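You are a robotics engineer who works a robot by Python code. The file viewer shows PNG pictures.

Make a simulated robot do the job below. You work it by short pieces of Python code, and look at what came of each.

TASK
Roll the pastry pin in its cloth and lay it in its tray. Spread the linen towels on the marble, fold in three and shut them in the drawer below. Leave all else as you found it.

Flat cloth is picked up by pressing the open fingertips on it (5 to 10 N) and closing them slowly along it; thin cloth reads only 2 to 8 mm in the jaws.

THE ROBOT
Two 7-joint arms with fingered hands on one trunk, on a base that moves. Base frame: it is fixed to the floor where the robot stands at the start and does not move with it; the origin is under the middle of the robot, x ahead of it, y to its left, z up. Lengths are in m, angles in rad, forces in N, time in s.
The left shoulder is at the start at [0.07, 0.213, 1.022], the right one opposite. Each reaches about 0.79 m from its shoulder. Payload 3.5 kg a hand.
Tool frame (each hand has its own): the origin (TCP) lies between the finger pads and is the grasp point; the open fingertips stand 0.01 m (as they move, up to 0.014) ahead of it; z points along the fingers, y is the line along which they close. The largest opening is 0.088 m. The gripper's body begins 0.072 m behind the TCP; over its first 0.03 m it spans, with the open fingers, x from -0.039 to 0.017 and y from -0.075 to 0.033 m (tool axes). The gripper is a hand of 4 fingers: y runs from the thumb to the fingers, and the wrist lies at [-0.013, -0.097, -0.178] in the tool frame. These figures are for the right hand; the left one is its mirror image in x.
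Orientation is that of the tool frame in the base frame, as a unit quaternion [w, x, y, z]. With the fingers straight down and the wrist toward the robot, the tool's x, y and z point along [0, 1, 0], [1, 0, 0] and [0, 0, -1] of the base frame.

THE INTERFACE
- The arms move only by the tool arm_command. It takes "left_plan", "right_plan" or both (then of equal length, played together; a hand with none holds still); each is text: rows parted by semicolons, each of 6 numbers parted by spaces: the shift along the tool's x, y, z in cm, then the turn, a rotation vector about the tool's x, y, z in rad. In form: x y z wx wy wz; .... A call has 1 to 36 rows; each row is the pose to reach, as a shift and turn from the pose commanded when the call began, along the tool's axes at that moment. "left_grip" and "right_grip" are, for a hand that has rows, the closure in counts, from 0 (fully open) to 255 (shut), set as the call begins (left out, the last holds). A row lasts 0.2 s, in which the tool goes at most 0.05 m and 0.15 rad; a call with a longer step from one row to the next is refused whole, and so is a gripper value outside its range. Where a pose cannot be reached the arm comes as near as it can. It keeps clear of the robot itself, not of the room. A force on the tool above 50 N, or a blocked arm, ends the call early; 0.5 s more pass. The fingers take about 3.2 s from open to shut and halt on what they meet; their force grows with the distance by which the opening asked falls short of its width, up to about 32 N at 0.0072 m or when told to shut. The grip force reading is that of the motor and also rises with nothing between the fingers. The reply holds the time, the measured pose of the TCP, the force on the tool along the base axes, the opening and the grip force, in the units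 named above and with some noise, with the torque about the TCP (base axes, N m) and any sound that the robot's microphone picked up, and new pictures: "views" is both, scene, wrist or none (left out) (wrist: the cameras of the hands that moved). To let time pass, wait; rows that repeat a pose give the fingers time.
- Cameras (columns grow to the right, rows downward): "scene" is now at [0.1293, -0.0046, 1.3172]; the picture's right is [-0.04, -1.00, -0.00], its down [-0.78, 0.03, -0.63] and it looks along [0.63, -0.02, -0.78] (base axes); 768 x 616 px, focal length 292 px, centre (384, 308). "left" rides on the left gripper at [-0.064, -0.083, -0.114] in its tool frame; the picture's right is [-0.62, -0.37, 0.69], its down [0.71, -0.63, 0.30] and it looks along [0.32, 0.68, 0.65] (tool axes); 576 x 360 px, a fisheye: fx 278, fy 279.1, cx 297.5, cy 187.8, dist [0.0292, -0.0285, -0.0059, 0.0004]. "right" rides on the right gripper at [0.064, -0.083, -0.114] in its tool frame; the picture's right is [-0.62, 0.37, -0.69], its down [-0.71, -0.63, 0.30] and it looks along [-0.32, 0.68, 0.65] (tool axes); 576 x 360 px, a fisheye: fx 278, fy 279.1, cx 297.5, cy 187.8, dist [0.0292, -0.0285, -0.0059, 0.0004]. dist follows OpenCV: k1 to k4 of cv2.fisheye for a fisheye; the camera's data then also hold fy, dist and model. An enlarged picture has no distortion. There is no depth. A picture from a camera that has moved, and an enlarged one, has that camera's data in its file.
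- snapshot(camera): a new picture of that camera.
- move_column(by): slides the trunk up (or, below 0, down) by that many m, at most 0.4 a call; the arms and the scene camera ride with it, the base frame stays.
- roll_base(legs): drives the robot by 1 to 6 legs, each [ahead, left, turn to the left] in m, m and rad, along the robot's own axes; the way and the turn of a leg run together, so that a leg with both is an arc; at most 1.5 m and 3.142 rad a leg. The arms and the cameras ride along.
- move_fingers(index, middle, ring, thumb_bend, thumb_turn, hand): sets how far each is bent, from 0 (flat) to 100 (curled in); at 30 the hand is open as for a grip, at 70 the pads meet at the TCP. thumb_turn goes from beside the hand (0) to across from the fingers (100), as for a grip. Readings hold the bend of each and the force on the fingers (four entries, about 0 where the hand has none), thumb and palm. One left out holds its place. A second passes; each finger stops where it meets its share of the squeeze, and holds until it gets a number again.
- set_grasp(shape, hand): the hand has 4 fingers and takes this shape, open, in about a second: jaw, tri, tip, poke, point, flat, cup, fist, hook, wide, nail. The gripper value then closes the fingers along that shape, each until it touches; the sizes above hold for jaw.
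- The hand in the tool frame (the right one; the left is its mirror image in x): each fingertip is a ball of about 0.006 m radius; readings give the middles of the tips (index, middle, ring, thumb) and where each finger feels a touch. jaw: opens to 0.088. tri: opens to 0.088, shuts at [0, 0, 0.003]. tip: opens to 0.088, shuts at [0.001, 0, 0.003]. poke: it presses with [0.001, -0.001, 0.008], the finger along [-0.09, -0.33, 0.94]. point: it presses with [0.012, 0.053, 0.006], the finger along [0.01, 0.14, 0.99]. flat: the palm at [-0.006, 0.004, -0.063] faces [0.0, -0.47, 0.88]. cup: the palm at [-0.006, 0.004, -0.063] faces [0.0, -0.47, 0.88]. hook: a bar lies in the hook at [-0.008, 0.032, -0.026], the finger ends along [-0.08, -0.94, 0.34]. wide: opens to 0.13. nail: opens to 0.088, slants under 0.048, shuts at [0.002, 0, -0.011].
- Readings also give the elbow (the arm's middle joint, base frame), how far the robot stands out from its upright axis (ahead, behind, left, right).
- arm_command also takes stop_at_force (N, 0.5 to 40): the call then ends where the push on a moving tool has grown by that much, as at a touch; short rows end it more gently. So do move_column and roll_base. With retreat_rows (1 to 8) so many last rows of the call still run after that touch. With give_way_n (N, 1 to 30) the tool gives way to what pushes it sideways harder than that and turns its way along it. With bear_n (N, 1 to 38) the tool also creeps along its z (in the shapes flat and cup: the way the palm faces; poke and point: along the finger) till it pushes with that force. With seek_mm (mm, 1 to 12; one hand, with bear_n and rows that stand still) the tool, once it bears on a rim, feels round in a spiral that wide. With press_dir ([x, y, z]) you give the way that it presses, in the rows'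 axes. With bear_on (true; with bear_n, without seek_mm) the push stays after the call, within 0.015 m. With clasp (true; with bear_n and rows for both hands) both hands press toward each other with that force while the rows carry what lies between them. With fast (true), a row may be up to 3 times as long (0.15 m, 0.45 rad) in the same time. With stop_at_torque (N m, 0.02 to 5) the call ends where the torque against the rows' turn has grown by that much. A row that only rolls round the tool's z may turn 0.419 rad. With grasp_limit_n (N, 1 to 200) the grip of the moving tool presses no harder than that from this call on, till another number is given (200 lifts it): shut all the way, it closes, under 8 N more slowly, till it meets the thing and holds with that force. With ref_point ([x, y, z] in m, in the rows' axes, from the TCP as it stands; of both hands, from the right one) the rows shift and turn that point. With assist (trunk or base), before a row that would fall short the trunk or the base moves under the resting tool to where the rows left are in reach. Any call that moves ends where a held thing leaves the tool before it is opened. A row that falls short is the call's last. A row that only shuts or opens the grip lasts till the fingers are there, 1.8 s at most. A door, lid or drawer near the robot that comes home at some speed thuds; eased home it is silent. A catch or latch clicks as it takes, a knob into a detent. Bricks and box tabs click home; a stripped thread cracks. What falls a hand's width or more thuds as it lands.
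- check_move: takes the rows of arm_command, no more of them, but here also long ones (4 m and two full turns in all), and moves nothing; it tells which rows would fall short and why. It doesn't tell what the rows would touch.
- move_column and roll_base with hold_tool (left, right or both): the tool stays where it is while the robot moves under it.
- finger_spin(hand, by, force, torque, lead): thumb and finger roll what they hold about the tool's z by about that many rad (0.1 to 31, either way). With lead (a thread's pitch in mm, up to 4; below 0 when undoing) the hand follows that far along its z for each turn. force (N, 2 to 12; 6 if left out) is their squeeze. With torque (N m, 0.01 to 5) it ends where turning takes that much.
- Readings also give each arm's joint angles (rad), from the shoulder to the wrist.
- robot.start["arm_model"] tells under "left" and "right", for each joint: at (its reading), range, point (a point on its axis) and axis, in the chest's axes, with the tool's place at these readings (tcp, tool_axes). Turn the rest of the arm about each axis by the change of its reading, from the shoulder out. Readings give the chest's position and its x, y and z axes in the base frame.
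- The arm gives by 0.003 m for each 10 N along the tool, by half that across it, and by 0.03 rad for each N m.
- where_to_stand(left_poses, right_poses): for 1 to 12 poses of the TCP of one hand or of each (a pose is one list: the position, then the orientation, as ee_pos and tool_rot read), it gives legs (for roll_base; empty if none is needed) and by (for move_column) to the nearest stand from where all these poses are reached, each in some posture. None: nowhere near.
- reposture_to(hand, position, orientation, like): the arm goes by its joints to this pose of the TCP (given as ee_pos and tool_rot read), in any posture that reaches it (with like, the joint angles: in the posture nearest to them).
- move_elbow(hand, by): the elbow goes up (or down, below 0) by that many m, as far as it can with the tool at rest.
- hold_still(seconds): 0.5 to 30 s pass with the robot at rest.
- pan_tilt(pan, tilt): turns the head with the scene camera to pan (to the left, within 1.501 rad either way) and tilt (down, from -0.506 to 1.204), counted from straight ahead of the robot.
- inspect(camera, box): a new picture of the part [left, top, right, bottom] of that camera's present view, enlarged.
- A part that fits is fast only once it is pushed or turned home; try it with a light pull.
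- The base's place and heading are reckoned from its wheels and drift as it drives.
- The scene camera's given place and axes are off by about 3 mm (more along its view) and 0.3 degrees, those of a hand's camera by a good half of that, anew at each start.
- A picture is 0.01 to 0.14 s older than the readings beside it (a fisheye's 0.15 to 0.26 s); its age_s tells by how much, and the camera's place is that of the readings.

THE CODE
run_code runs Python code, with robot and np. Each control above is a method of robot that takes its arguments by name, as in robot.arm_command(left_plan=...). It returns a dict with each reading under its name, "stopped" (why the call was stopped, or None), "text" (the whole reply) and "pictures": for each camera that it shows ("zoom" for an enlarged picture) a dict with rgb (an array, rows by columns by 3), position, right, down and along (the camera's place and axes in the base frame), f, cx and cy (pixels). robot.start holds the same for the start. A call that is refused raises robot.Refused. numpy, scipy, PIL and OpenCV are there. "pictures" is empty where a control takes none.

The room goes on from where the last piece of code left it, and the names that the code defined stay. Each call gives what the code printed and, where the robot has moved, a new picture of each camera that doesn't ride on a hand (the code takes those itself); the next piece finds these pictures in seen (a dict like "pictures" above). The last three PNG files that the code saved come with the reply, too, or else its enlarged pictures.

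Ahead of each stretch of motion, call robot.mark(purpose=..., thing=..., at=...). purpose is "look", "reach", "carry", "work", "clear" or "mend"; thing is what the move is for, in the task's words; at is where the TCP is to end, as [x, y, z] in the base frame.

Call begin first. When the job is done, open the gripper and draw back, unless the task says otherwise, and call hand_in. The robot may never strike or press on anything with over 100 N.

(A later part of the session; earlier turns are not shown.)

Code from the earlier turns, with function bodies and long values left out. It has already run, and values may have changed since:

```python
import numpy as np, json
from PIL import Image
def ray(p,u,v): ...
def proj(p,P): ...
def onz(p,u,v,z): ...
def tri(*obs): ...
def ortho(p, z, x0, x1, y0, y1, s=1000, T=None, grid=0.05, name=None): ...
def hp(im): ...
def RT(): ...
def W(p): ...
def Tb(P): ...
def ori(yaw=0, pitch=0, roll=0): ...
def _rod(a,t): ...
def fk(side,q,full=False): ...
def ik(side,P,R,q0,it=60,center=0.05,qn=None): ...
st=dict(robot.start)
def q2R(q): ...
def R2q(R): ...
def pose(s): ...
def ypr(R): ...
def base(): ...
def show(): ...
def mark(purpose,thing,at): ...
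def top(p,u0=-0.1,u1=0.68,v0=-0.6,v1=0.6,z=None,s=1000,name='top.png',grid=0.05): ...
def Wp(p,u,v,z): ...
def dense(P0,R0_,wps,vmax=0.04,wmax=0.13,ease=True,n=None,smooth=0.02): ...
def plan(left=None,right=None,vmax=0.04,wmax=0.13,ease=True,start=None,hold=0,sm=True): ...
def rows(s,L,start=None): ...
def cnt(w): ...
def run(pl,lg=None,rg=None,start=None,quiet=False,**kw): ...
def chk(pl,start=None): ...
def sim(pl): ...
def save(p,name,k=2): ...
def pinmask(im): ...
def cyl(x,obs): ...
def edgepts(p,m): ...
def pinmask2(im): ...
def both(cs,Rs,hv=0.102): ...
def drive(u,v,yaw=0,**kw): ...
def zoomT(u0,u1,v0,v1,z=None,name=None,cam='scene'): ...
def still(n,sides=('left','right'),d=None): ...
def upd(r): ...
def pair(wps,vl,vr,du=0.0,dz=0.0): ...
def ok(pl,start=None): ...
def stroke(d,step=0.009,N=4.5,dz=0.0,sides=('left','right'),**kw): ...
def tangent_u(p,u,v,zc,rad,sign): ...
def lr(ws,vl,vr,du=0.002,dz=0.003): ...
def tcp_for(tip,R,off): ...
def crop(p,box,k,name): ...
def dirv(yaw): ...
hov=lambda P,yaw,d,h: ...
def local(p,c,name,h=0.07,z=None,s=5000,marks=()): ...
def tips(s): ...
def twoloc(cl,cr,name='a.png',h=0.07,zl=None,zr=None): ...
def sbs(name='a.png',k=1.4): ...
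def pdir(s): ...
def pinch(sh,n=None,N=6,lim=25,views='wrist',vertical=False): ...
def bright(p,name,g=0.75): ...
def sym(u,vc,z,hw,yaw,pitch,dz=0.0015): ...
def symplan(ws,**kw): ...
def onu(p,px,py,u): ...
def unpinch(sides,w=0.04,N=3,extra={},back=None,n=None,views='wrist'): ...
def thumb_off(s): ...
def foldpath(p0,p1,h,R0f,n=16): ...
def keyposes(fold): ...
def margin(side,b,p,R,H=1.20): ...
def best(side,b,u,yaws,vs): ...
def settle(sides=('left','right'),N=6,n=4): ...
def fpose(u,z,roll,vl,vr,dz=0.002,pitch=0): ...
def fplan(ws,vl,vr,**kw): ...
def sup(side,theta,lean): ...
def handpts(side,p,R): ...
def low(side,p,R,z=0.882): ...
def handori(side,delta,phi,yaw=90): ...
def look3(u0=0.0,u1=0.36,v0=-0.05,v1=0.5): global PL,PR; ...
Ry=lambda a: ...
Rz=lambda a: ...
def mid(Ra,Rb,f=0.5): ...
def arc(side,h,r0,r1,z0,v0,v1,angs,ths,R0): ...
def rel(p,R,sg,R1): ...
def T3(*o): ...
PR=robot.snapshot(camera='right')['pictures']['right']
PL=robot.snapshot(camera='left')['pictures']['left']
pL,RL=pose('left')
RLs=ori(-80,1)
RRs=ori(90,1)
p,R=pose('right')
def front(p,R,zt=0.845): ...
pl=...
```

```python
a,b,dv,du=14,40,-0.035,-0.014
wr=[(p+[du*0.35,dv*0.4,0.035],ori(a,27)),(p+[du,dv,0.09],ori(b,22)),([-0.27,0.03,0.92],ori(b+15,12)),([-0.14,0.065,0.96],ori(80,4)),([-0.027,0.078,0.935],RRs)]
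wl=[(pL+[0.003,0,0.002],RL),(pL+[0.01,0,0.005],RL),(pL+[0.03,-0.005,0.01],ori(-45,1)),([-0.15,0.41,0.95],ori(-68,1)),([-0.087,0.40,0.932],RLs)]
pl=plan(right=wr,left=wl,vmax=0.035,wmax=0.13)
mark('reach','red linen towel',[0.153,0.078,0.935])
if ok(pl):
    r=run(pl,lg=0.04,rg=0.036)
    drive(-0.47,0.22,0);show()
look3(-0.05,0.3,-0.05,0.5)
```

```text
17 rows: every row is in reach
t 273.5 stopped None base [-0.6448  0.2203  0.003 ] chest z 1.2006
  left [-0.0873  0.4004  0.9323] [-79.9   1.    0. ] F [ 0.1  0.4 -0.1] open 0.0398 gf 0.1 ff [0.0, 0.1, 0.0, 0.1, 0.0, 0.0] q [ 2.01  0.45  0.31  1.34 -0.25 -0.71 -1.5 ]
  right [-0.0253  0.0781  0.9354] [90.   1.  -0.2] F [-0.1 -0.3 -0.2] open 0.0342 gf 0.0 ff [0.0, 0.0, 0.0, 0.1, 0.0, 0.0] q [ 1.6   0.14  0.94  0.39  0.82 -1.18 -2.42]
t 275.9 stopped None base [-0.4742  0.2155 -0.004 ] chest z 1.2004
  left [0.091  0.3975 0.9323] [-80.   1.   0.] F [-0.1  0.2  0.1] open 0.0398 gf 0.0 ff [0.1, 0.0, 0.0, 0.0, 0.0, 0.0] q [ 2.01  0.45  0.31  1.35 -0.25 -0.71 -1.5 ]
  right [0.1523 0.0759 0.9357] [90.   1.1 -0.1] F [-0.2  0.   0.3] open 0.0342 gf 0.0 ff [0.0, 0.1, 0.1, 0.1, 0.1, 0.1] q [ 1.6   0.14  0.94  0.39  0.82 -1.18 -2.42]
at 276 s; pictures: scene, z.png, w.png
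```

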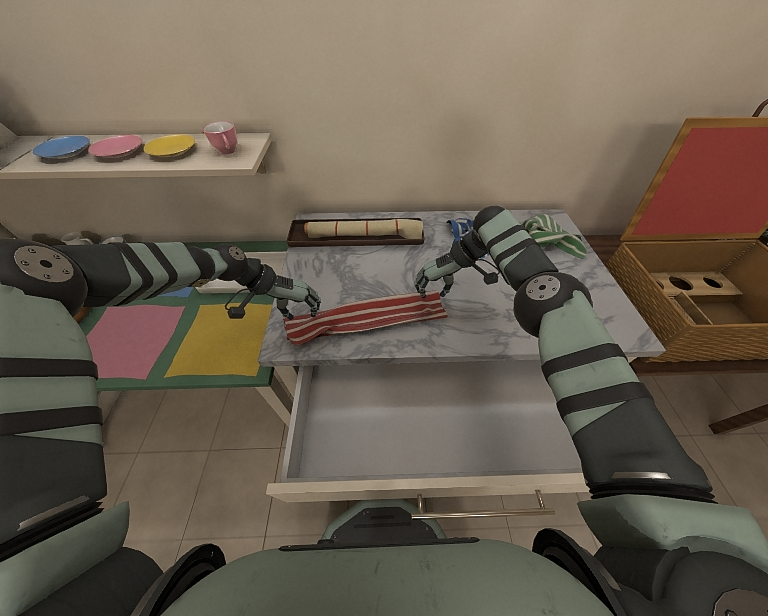

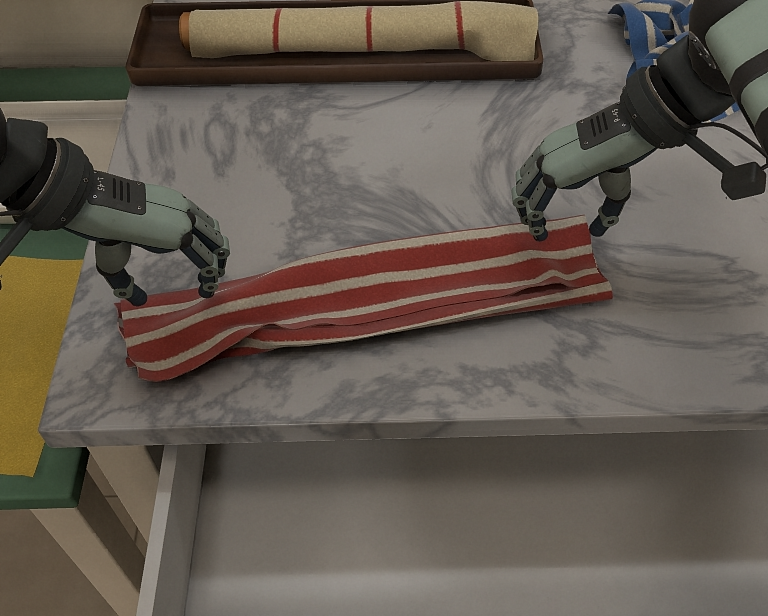

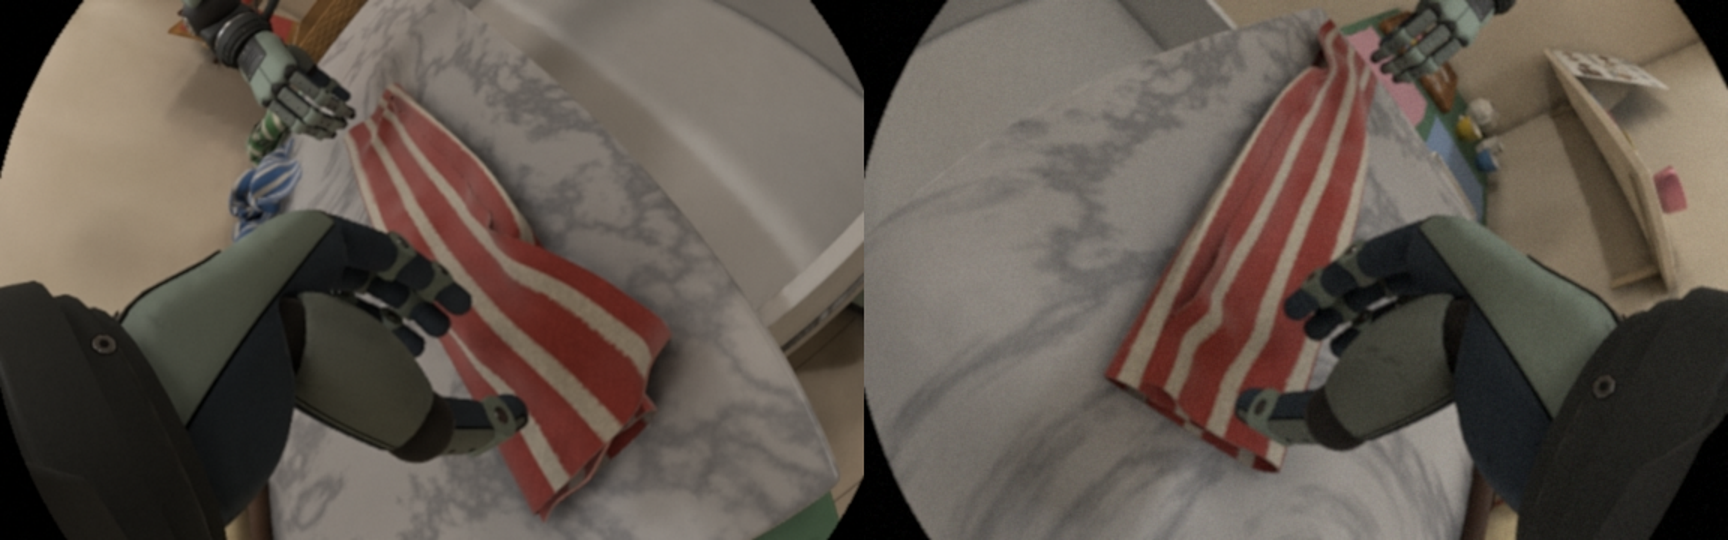

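```python
twoloc((0.09,0.40),(0.155,0.075),zl=0.886,zr=0.889,h=0.07)
print(tips('left'),tips('right'))
```

```text
[[0.0907 0.37   0.9297]
 [0.1043 0.3741 0.9297]
 [0.1179 0.3759 0.9333]
 [0.0868 0.4234 0.9298]] [[0.1478 0.0987 0.9316]
 [0.1615 0.1002 0.9331]
 [0.1756 0.1009 0.9368]
 [0.1533 0.0516 0.9322]]
at 276 s; pictures: a.png
```

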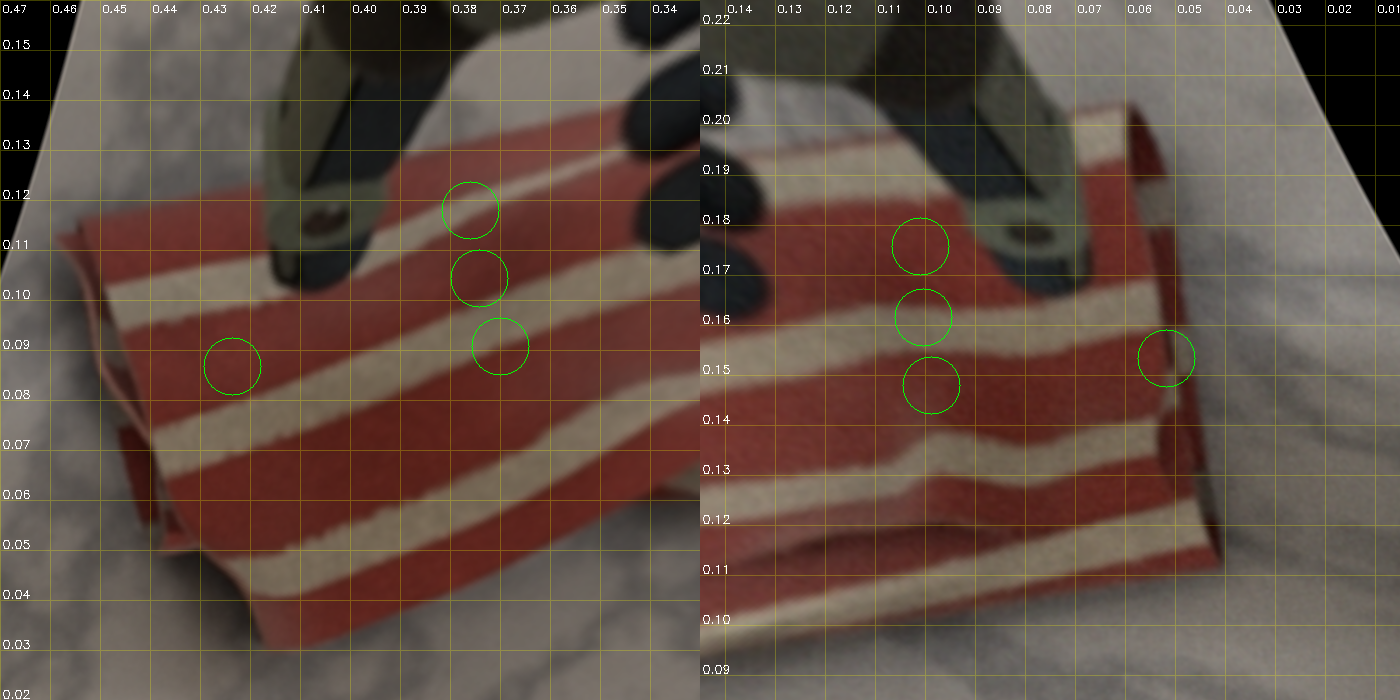

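```python
mark('reach','red linen towel',[0.087,0.4015,0.892])
pl=plan(left=[([0.087,0.4015,0.91],RLs),([0.087,0.4015,0.895],RLs)],right=[([0.151,0.089,0.914],RRs),([0.151,0.089,0.900],RRs)],vmax=0.012)
r=run(pl,quiet=True);settle(N=7)
pinch({'left':0.02,'right':0.017},N=7,lim=22)
look3(-0.05,0.3,-0.05,0.5)
```

```text
t 278.6 stopped None base [-0.4742  0.2155 -0.004 ] chest z 1.2005
  left [0.0867 0.4015 0.8886] [-80.    0.8   0.2] F [-0.9  0.3  7.7] open 0.0403 gf 0.0 ff [0.0, 0.1, 0.0, 0.1, 0.0, 0.1] q [ 1.9   0.44  0.31  1.29 -0.29 -0.67 -1.53]
  right [0.1504 0.0892 0.8967] [90.   0.9 -0.5] F [ 0.4 -0.1  7. ] open 0.036 gf 0.0 ff [0.1, 0.1, 0.0, 0.1, 0.1, 0.0] q [ 1.52  0.11  0.92  0.35  0.68 -1.16 -2.34]
t 281.1 stopped None base [-0.4742  0.2155 -0.004 ] chest z 1.2005
  left [0.0911 0.3812 0.8886] [-80.    0.8   0.3] F [0.2 1.8 5.4] open 0.0037 gf 21.8 ff [0.0, 0.0, 0.1, 0.0, 0.1, 0.0] q [ 1.89  0.4   0.33  1.29 -0.28 -0.65 -1.5 ]
  right [0.1512 0.1054 0.8966] [89.9  1.  -0.3] F [-0.1 -1.1  5.6] open 0.0 gf 22.2 ff [0.0, 0.1, 0.1, 0.0, 0.0, 0.0] q [ 1.52  0.09  0.94  0.35  0.69 -1.13 -2.32]
at 282 s; pictures: scene, z.png, w.png
```

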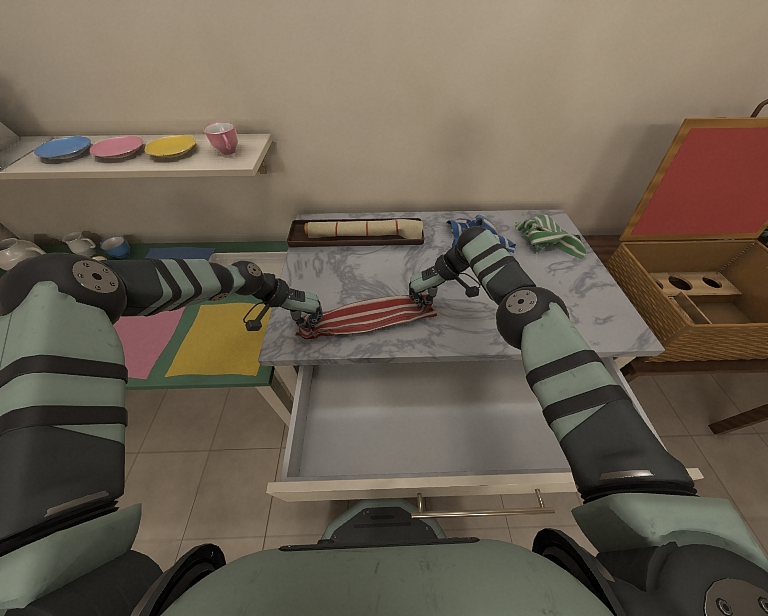

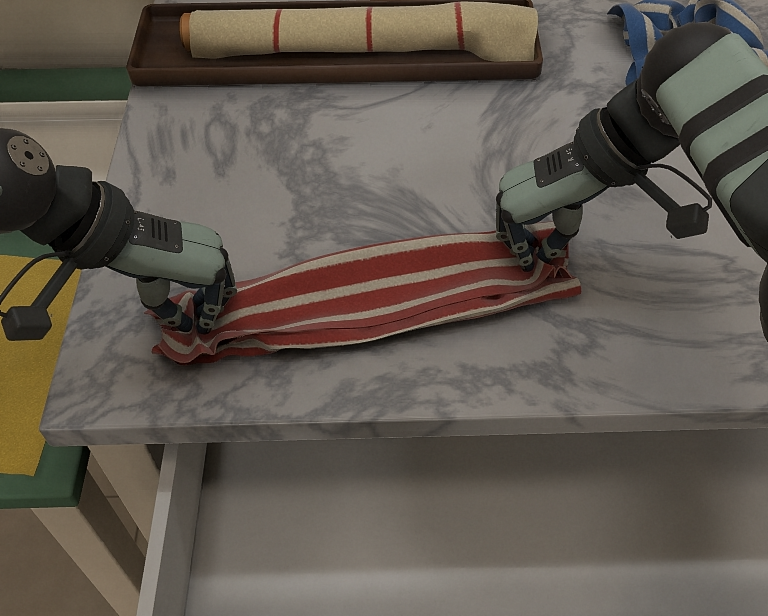

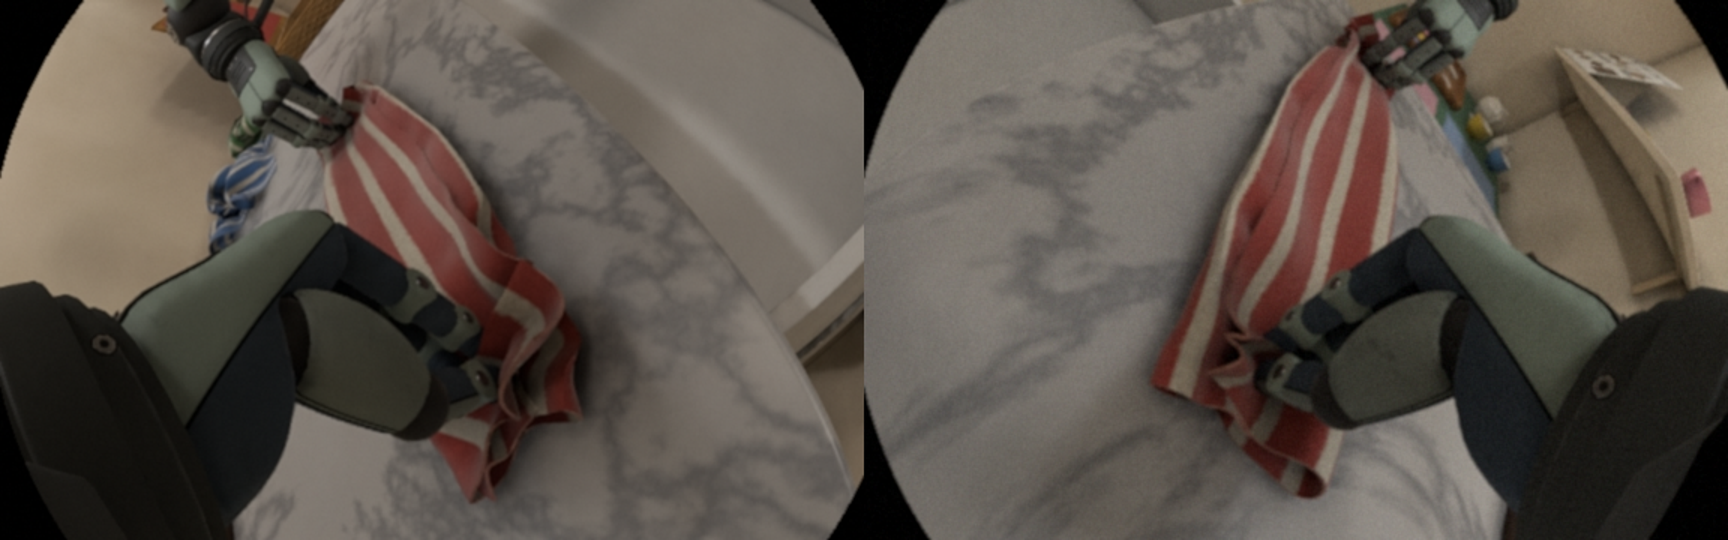

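```python
pL,RL=pose('left');pR,RR=pose('right')
mark('carry','red linen towel',[-0.035,0.30,0.74])
pl=plan(left=[(pL+[-0.002,0.002,0.032],RL)],right=[(pR+[-0.006,-0.003,0.029],RR)],vmax=0.01)
r=run(pl)
look3(-0.05,0.3,-0.05,0.5)
```

```text
t 284.0 stopped None base [-0.4742  0.2155 -0.004 ] chest z 1.2002
  left [0.0884 0.3838 0.9169] [-79.9   1.    0. ] F [ 0.1 -0.2 -0.6] open 0.0 gf 22.2 ff [0.1, 0.1, 0.0, 0.1, 0.0, 0.0] q [ 1.98  0.42  0.31  1.35 -0.27 -0.66 -1.48]
  right [0.1427 0.1028 0.9231] [90.   1.1 -0.2] F [ 0.   0.6 -0.3] open 0.0 gf 22.1 ff [0.0, 0.0, 0.0, 0.0, 0.1, 0.0] q [ 1.6   0.18  1.1   0.52  0.9  -1.   -2.46]
  off left [-0.0008  0.0007 -0.0037]
  off right [-0.0025  0.0004 -0.0025]
at 284 s; pictures: scene, z.png, w.png
```

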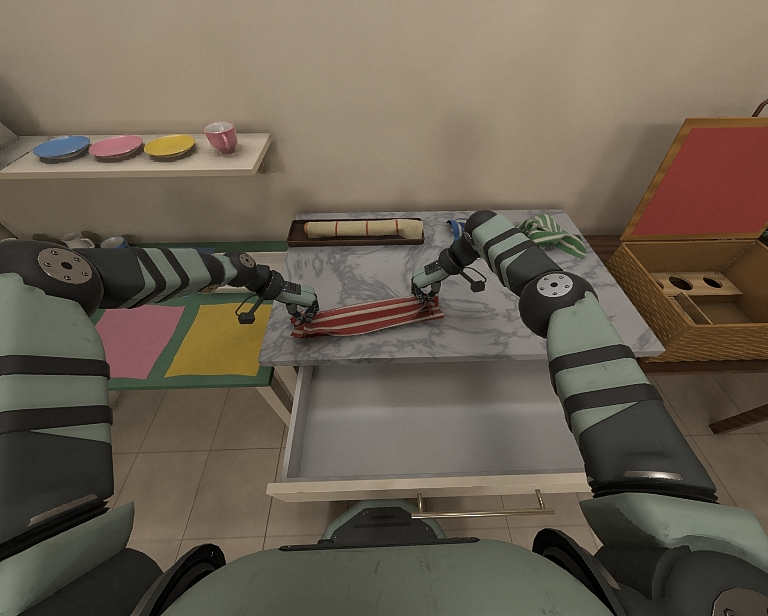

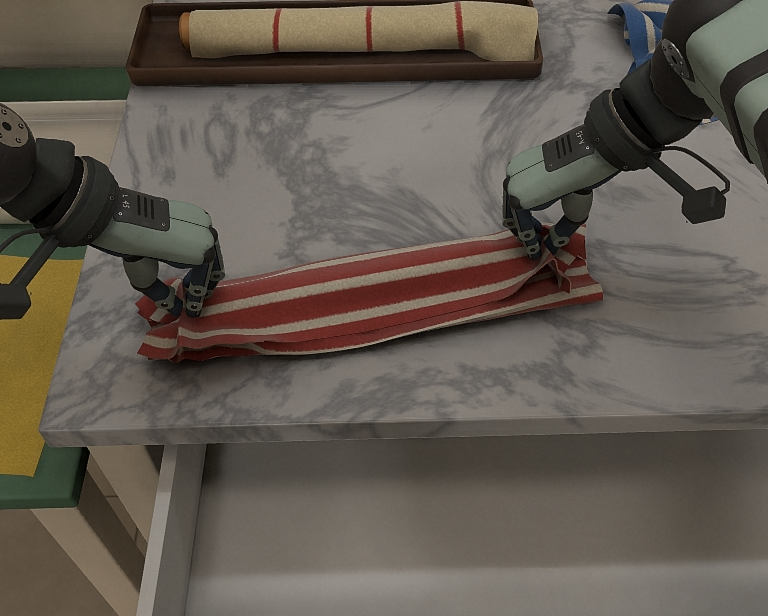

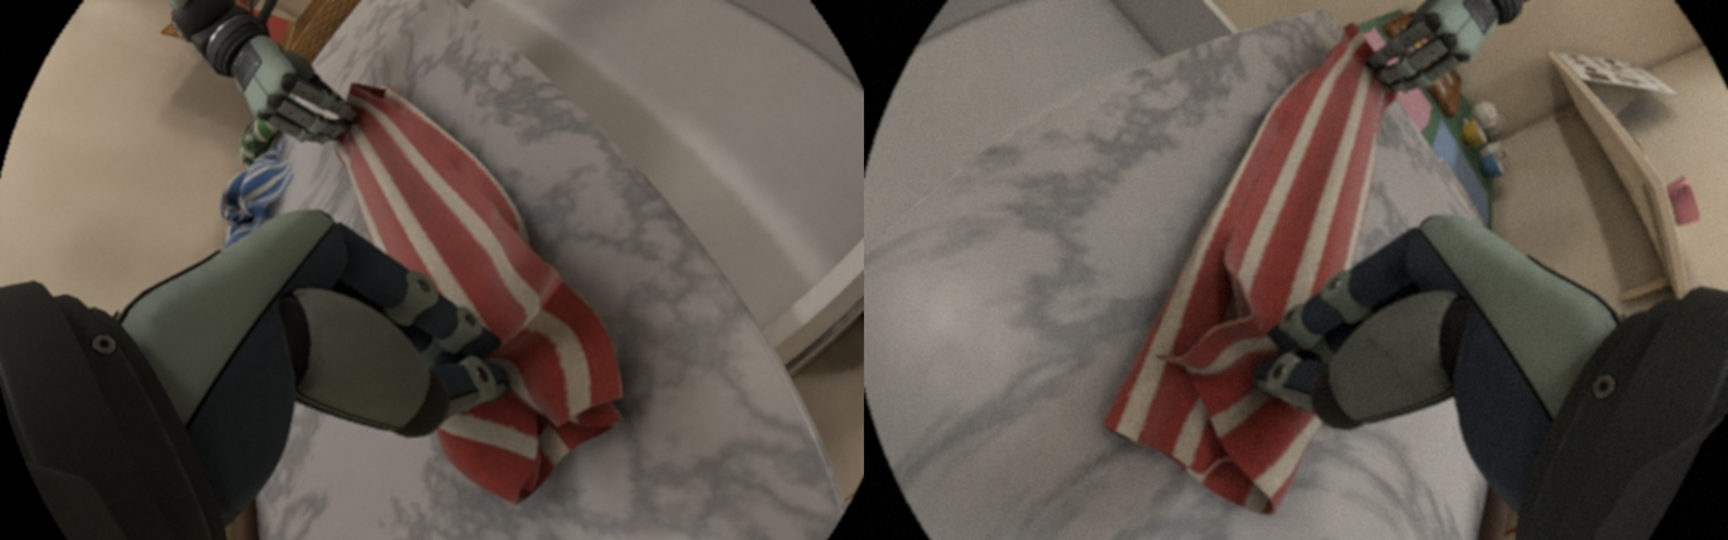

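```python
c=robot.inspect(camera='left',box=[270,190,430,350])['pictures']['zoom'];d=robot.inspect(camera='right',box=[150,190,320,355])['pictures']['zoom']
Image.fromarray(np.hstack([c['rgb'],d['rgb']])).save('b.png')
a=robot.inspect(camera='scene',box=[278,295,338,345])['pictures']['zoom'];b=robot.inspect(camera='scene',box=[395,280,455,330])['pictures']['zoom']
Image.fromarray(np.hstack([a['rgb'],b['rgb']])).save('a.png')
print([Wp(PR,x/1.5,y/1.5,0.882).round(3) for x,y in((1107-864,430),(1270-864,513))],[Wp(PL,x/1.5,y/1.5,0.878).round(3) for x,y in((520,502),(620,425))])
```

```text
[array([0.114, 0.051, 0.882]), array([0.196, 0.064, 0.882])] [array([0.113, 0.434, 0.878]), array([0.06 , 0.424, 0.878])]
at 284 s; pictures: b.png, a.png
```

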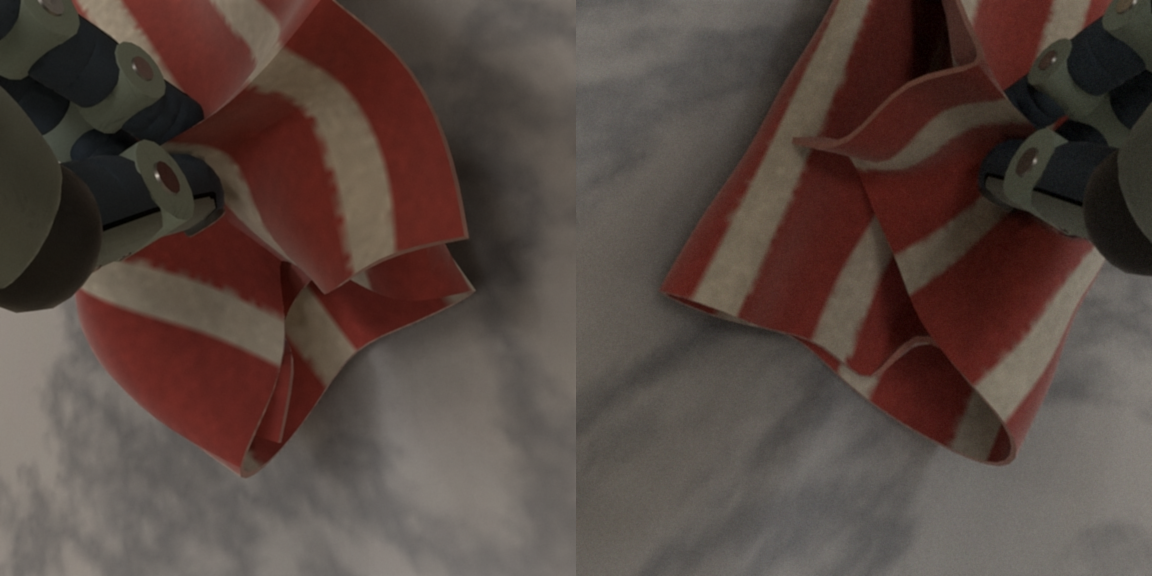

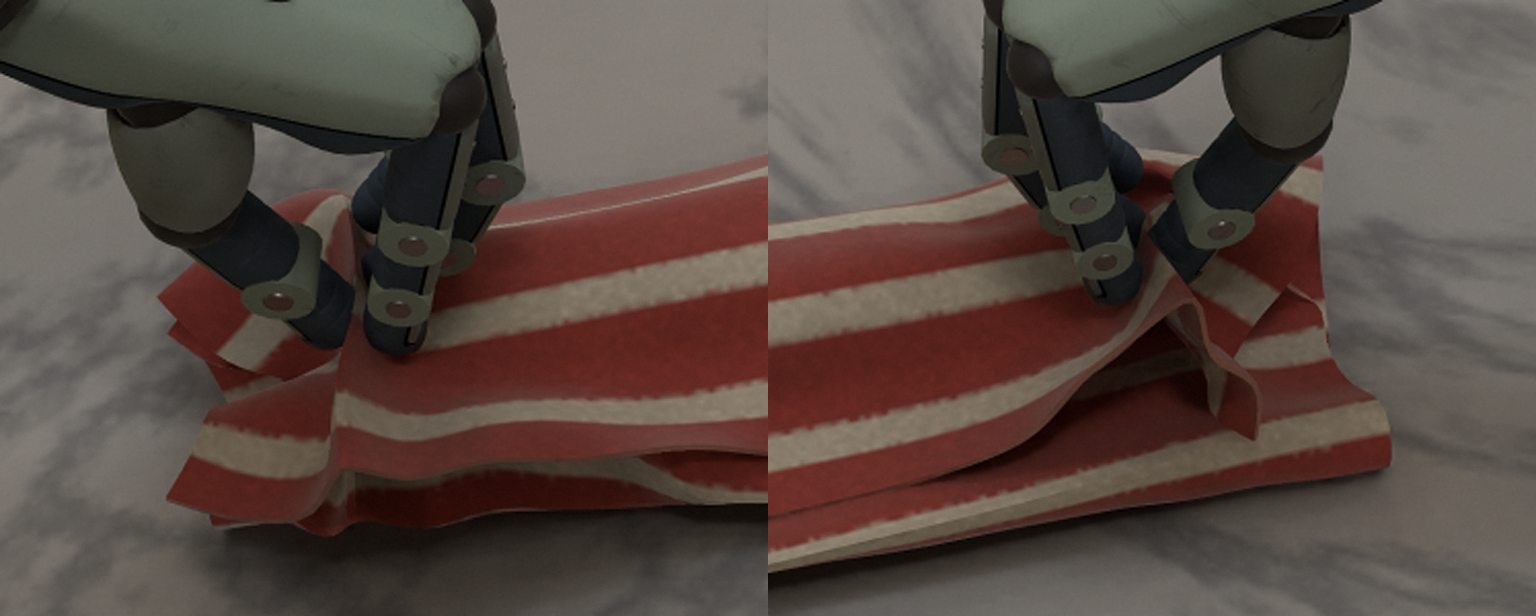

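```python
mark('mend','red linen towel',[0.087,0.405,0.89])
pl=plan(left=[([0.091,0.383,0.892],RL)],right=[([0.151,0.103,0.899],RR)],vmax=0.01)
r=run(pl,quiet=True);settle(N=4,n=2)
pl={}
for s,d in(('left',0.026),('right',0.023)):
    p,R=pose(s);y=R[:,1].copy();y[2]=0;y/=np.linalg.norm(y)
    pl[s]=[(p-y*d*(i+1)/9,R) for i in range(9)]
r=run(pl,lg=0.042,rg=0.038,bear_n=4)
look3(-0.05,0.3,-0.05,0.5)
```

```text
t 286.1 stopped None base [-0.4742  0.2155 -0.004 ] chest z 1.2004
  left [0.0907 0.3828 0.8908] [-79.9   1.    0. ] F [ 0.7 -0.5  2.6] open 0.0 gf 22.2 ff [0.0, 0.0, 0.1, 0.1, 0.0, 0.0] q [ 1.9   0.41  0.32  1.29 -0.29 -0.65 -1.49]
  right [0.1513 0.1034 0.897 ] [90.   1.2 -0.2] F [-0.5  0.5  2.9] open 0.0 gf 22.6 ff [0.0, 0.0, 0.1, 0.0, 0.0, 0.1] q [ 1.52  0.1   0.94  0.37  0.68 -1.13 -2.31]
t 288.4 stopped None base [-0.4742  0.2155 -0.004 ] chest z 1.2004
  left [0.0866 0.4087 0.8895] [-79.9   1.    0. ] F [ 0.  -0.1  0.5] open 0.0423 gf 0.0 ff [0.1, 0.1, 0.0, 0.0, 0.0, 0.0] q [ 1.9   0.45  0.29  1.29 -0.31 -0.68 -1.52]
  right [0.1512 0.0801 0.8959] [89.9  1.1 -0.2] F [-0.1  0.4  1.8] open 0.0241 gf 1.9 ff [0.0, 0.0, 0.0, 0.0, 0.0, 0.0] q [ 1.52  0.14  0.92  0.39  0.67 -1.15 -2.33]
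at 288 s; pictures: scene, z.png, w.png
```

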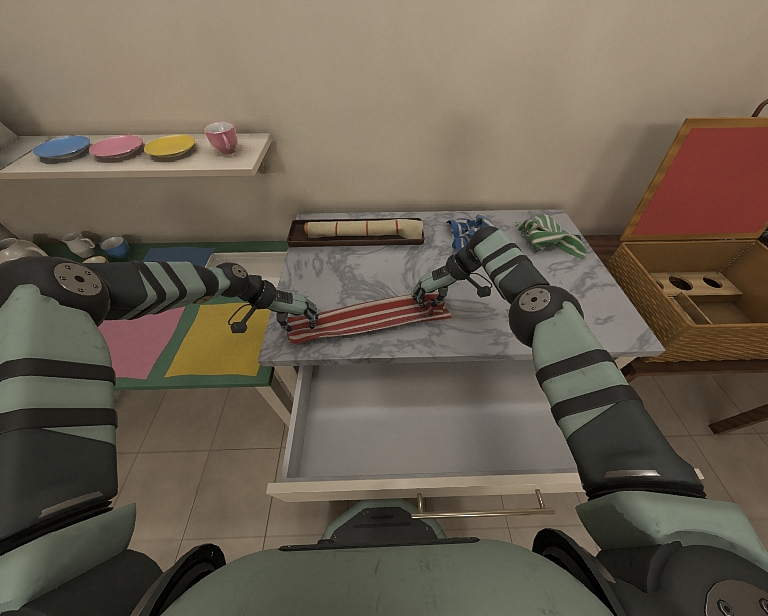

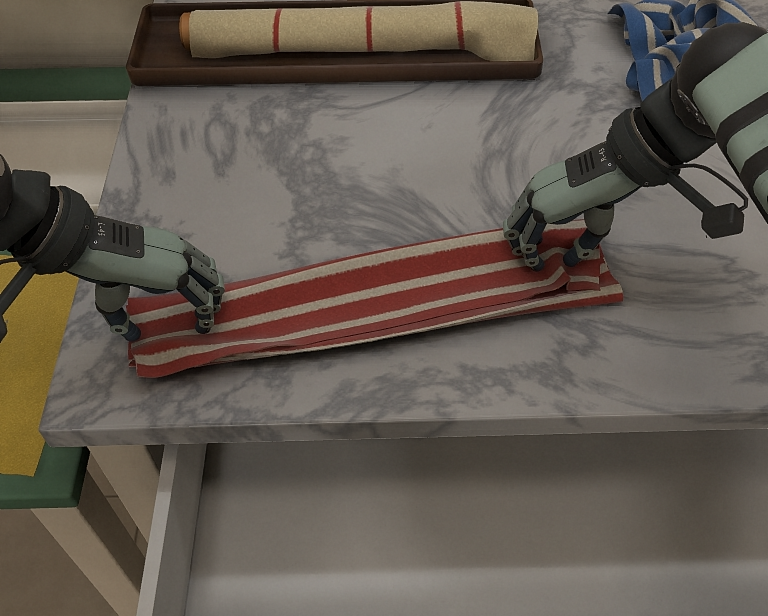

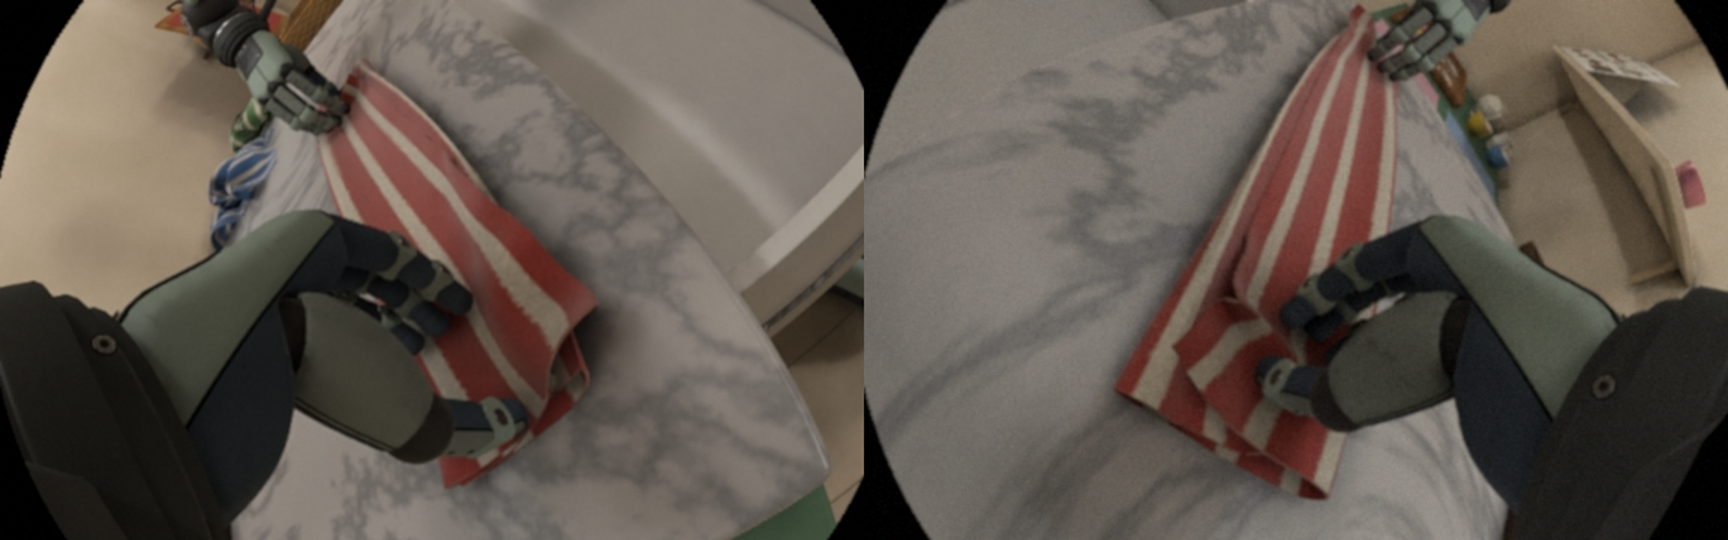

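```python
pR,RR=pose('right');pL,RL=pose('left')
r=run({'right':[(pR+[0,-0.003*(i+1),0.0003*i],RR) for i in range(4)]},quiet=True);show()
RS=ori(10,6)
pR,RR=pose('right')
pl=plan(left=[(pL+[0,0,0.03],ori(-70,1)),([0.07,0.40,0.93],ori(-25,4)),([0.066,0.395,0.917],RS)],right=[(pR+[0,0,0.03],ori(82,1)),([0.13,0.08,0.935],ori(40,4)),([0.122,0.085,0.922],RS)],vmax=0.02,wmax=0.14)
sim(pl)
mark('reach','red linen towel',[0.066,0.395,0.89])
if ok(pl): r=run(pl,lg=0.04,rg=0.04)
look3(-0.05,0.3,-0.05,0.5)
twoloc((0.08,0.39),(0.135,0.085),zl=0.884,zr=0.887,h=0.07)
print(tips('left'),tips('right'))
```

```text
t 289.7 stopped None base [-0.4742  0.2155 -0.004 ] chest z 1.2003
  left [0.0866 0.4084 0.8888] [-79.9   0.9   0. ] F [-0.2  0.  -0.1] open 0.0422 gf 0.1 ff [0.1, 0.0, 0.0, 0.1, 0.0, 0.0] q [ 1.9   0.45  0.29  1.29 -0.31 -0.68 -1.52]
  right [0.1508 0.0687 0.8969] [90.   1.1 -0.1] F [-0.2  0.5  0.9] open 0.0223 gf 0.9 ff [0.0, 0.0, 0.0, 0.1, 0.0, 0.1] q [ 1.53  0.17  0.91  0.4   0.66 -1.16 -2.34]
left maxerr 0.0 minmargin 0.55 q end [2.07 0.36 0.61 1.95 0.75 0.56 0.06] elbow [-0.1396  0.5188  1.3145]
right maxerr 0.0 minmargin 0.53 q end [ 1.69  0.61  1.19  1.67  0.73  0.5  -0.82] elbow [-0.1437 -0.1427  1.2193]
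14 rows: every row is in reach
t 293.7 stopped None base [-0.4742  0.2155 -0.004 ] chest z 1.2001
  left [0.0662 0.3955 0.9166] [9.6 5.9 0. ] F [-0.2  0.3 -0.4] open 0.0382 gf 0.1 ff [0.0, 0.0, 0.0, 0.0, 0.1, 0.1] q [2.12 0.3  0.52 1.97 0.67 0.55 0.09]
  right [0.1219 0.0848 0.922 ] [10.1  6.2 -0.2] F [-0.1 -0.5  0.2] open 0.0396 gf 0.1 ff [0.0, 0.0, 0.0, 0.0, 0.1, 0.1] q [ 1.28  0.66  1.82  1.65  0.97  0.7  -1.1 ]
[[0.0932 0.3951 0.9156]
 [0.0903 0.4083 0.9159]
 [0.0882 0.4227 0.9189]
 [0.0397 0.3918 0.9111]] [[0.1468 0.0946 0.9216]
 [0.1485 0.0811 0.9221]
 [0.1507 0.0668 0.9247]
 [0.0971 0.0801 0.9178]]
at 294 s; pictures: scene, z.png, w.png, a.png
```

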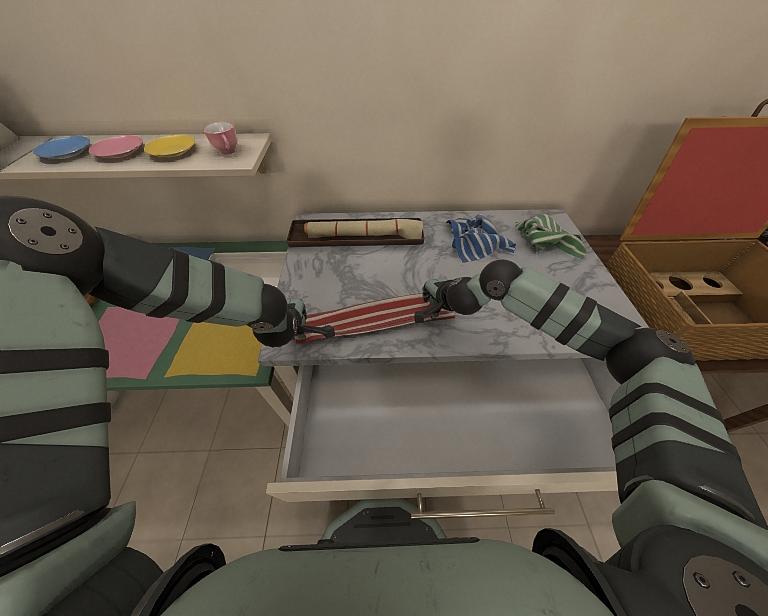

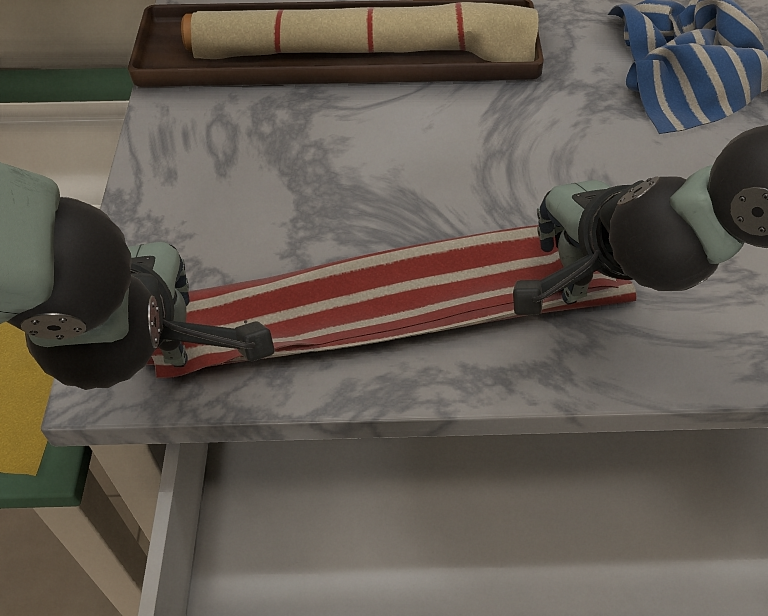

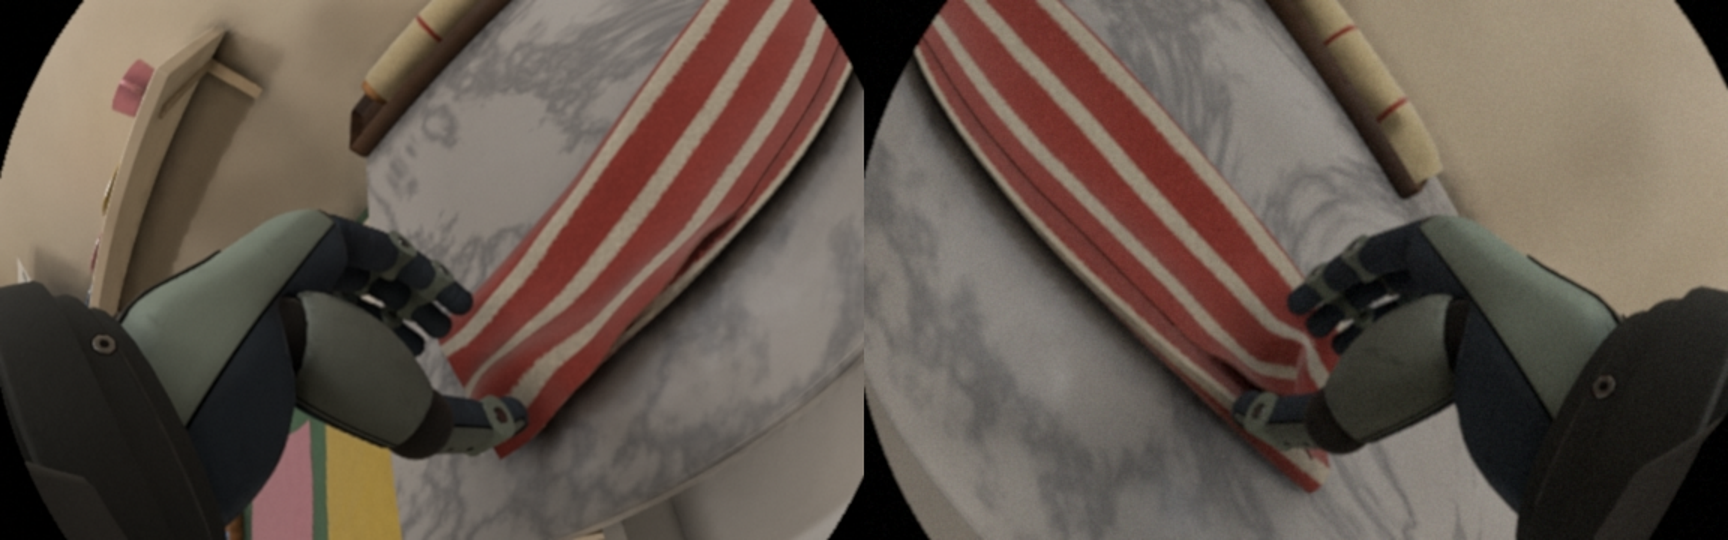

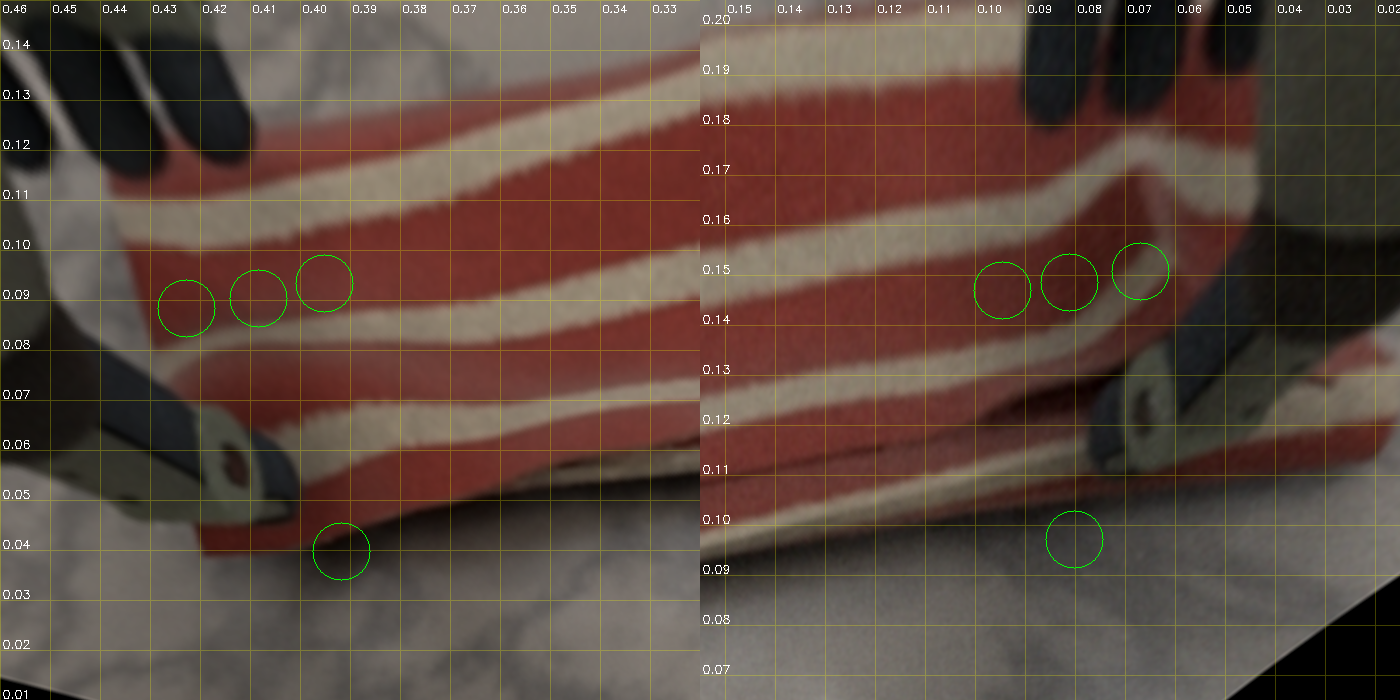

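```python
RS=ori(10,5)
pl=plan(left=[([0.064,0.382,0.905],RS),([0.064,0.382,0.892],RS)],right=[([0.119,0.097,0.91],RS),([0.119,0.097,0.897],RS)],vmax=0.011)
r=run(pl,quiet=True);settle(N=6)
pinch({'left':0.02,'right':0.02},N=6,lim=22,vertical=True)
look3(-0.05,0.3,-0.05,0.5)
c=robot.inspect(camera='left',box=[270,170,430,330])['pictures']['zoom'];d=robot.inspect(camera='right',box=[170,170,330,330])['pictures']['zoom']
Image.fromarray(np.hstack([c['rgb'],d['rgb']])).save('b.png')
```

```text
t 296.4 stopped None base [-0.4742  0.2155 -0.004 ] chest z 1.2009
  left [0.0644 0.3814 0.8889] [10.1  5.2  0.2] F [-0.9  1.1  7.7] open 0.0396 gf 0.1 ff [0.0, 0.1, 0.0, 0.1, 7.7, 0.0] q [2.03 0.24 0.53 1.9  0.68 0.56 0.13]
  right [0.1194 0.0977 0.8986] [9.7 4.9 0.3] F [-0.2 -0.5  7.8] open 0.0393 gf 0.1 ff [0.0, 0.0, 0.1, 0.0, 7.4, 0.0] q [ 1.23  0.61  1.81  1.59  0.93  0.72 -1.13]
t 298.9 stopped None base [-0.4742  0.2155 -0.004 ] chest z 1.2008
  left [0.0849 0.3844 0.8886] [10.1  5.6  0.2] F [-1.  -0.5  6.2] open 0.0 gf 22.5 ff [0.0, 0.0, 0.0, 0.0, 0.0, 0.0] q [2.01 0.24 0.52 1.82 0.64 0.52 0.08]
  right [0.1389 0.1013 0.8991] [9.8 5.1 0.2] F [-0.3  1.4  5.7] open 0.0 gf 22.5 ff [0.1, 0.0, 0.0, 0.1, 0.0, 0.0] q [ 1.25  0.57  1.8   1.5   0.9   0.68 -1.18]
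at 299 s; pictures: scene, z.png, w.png, b.png
```

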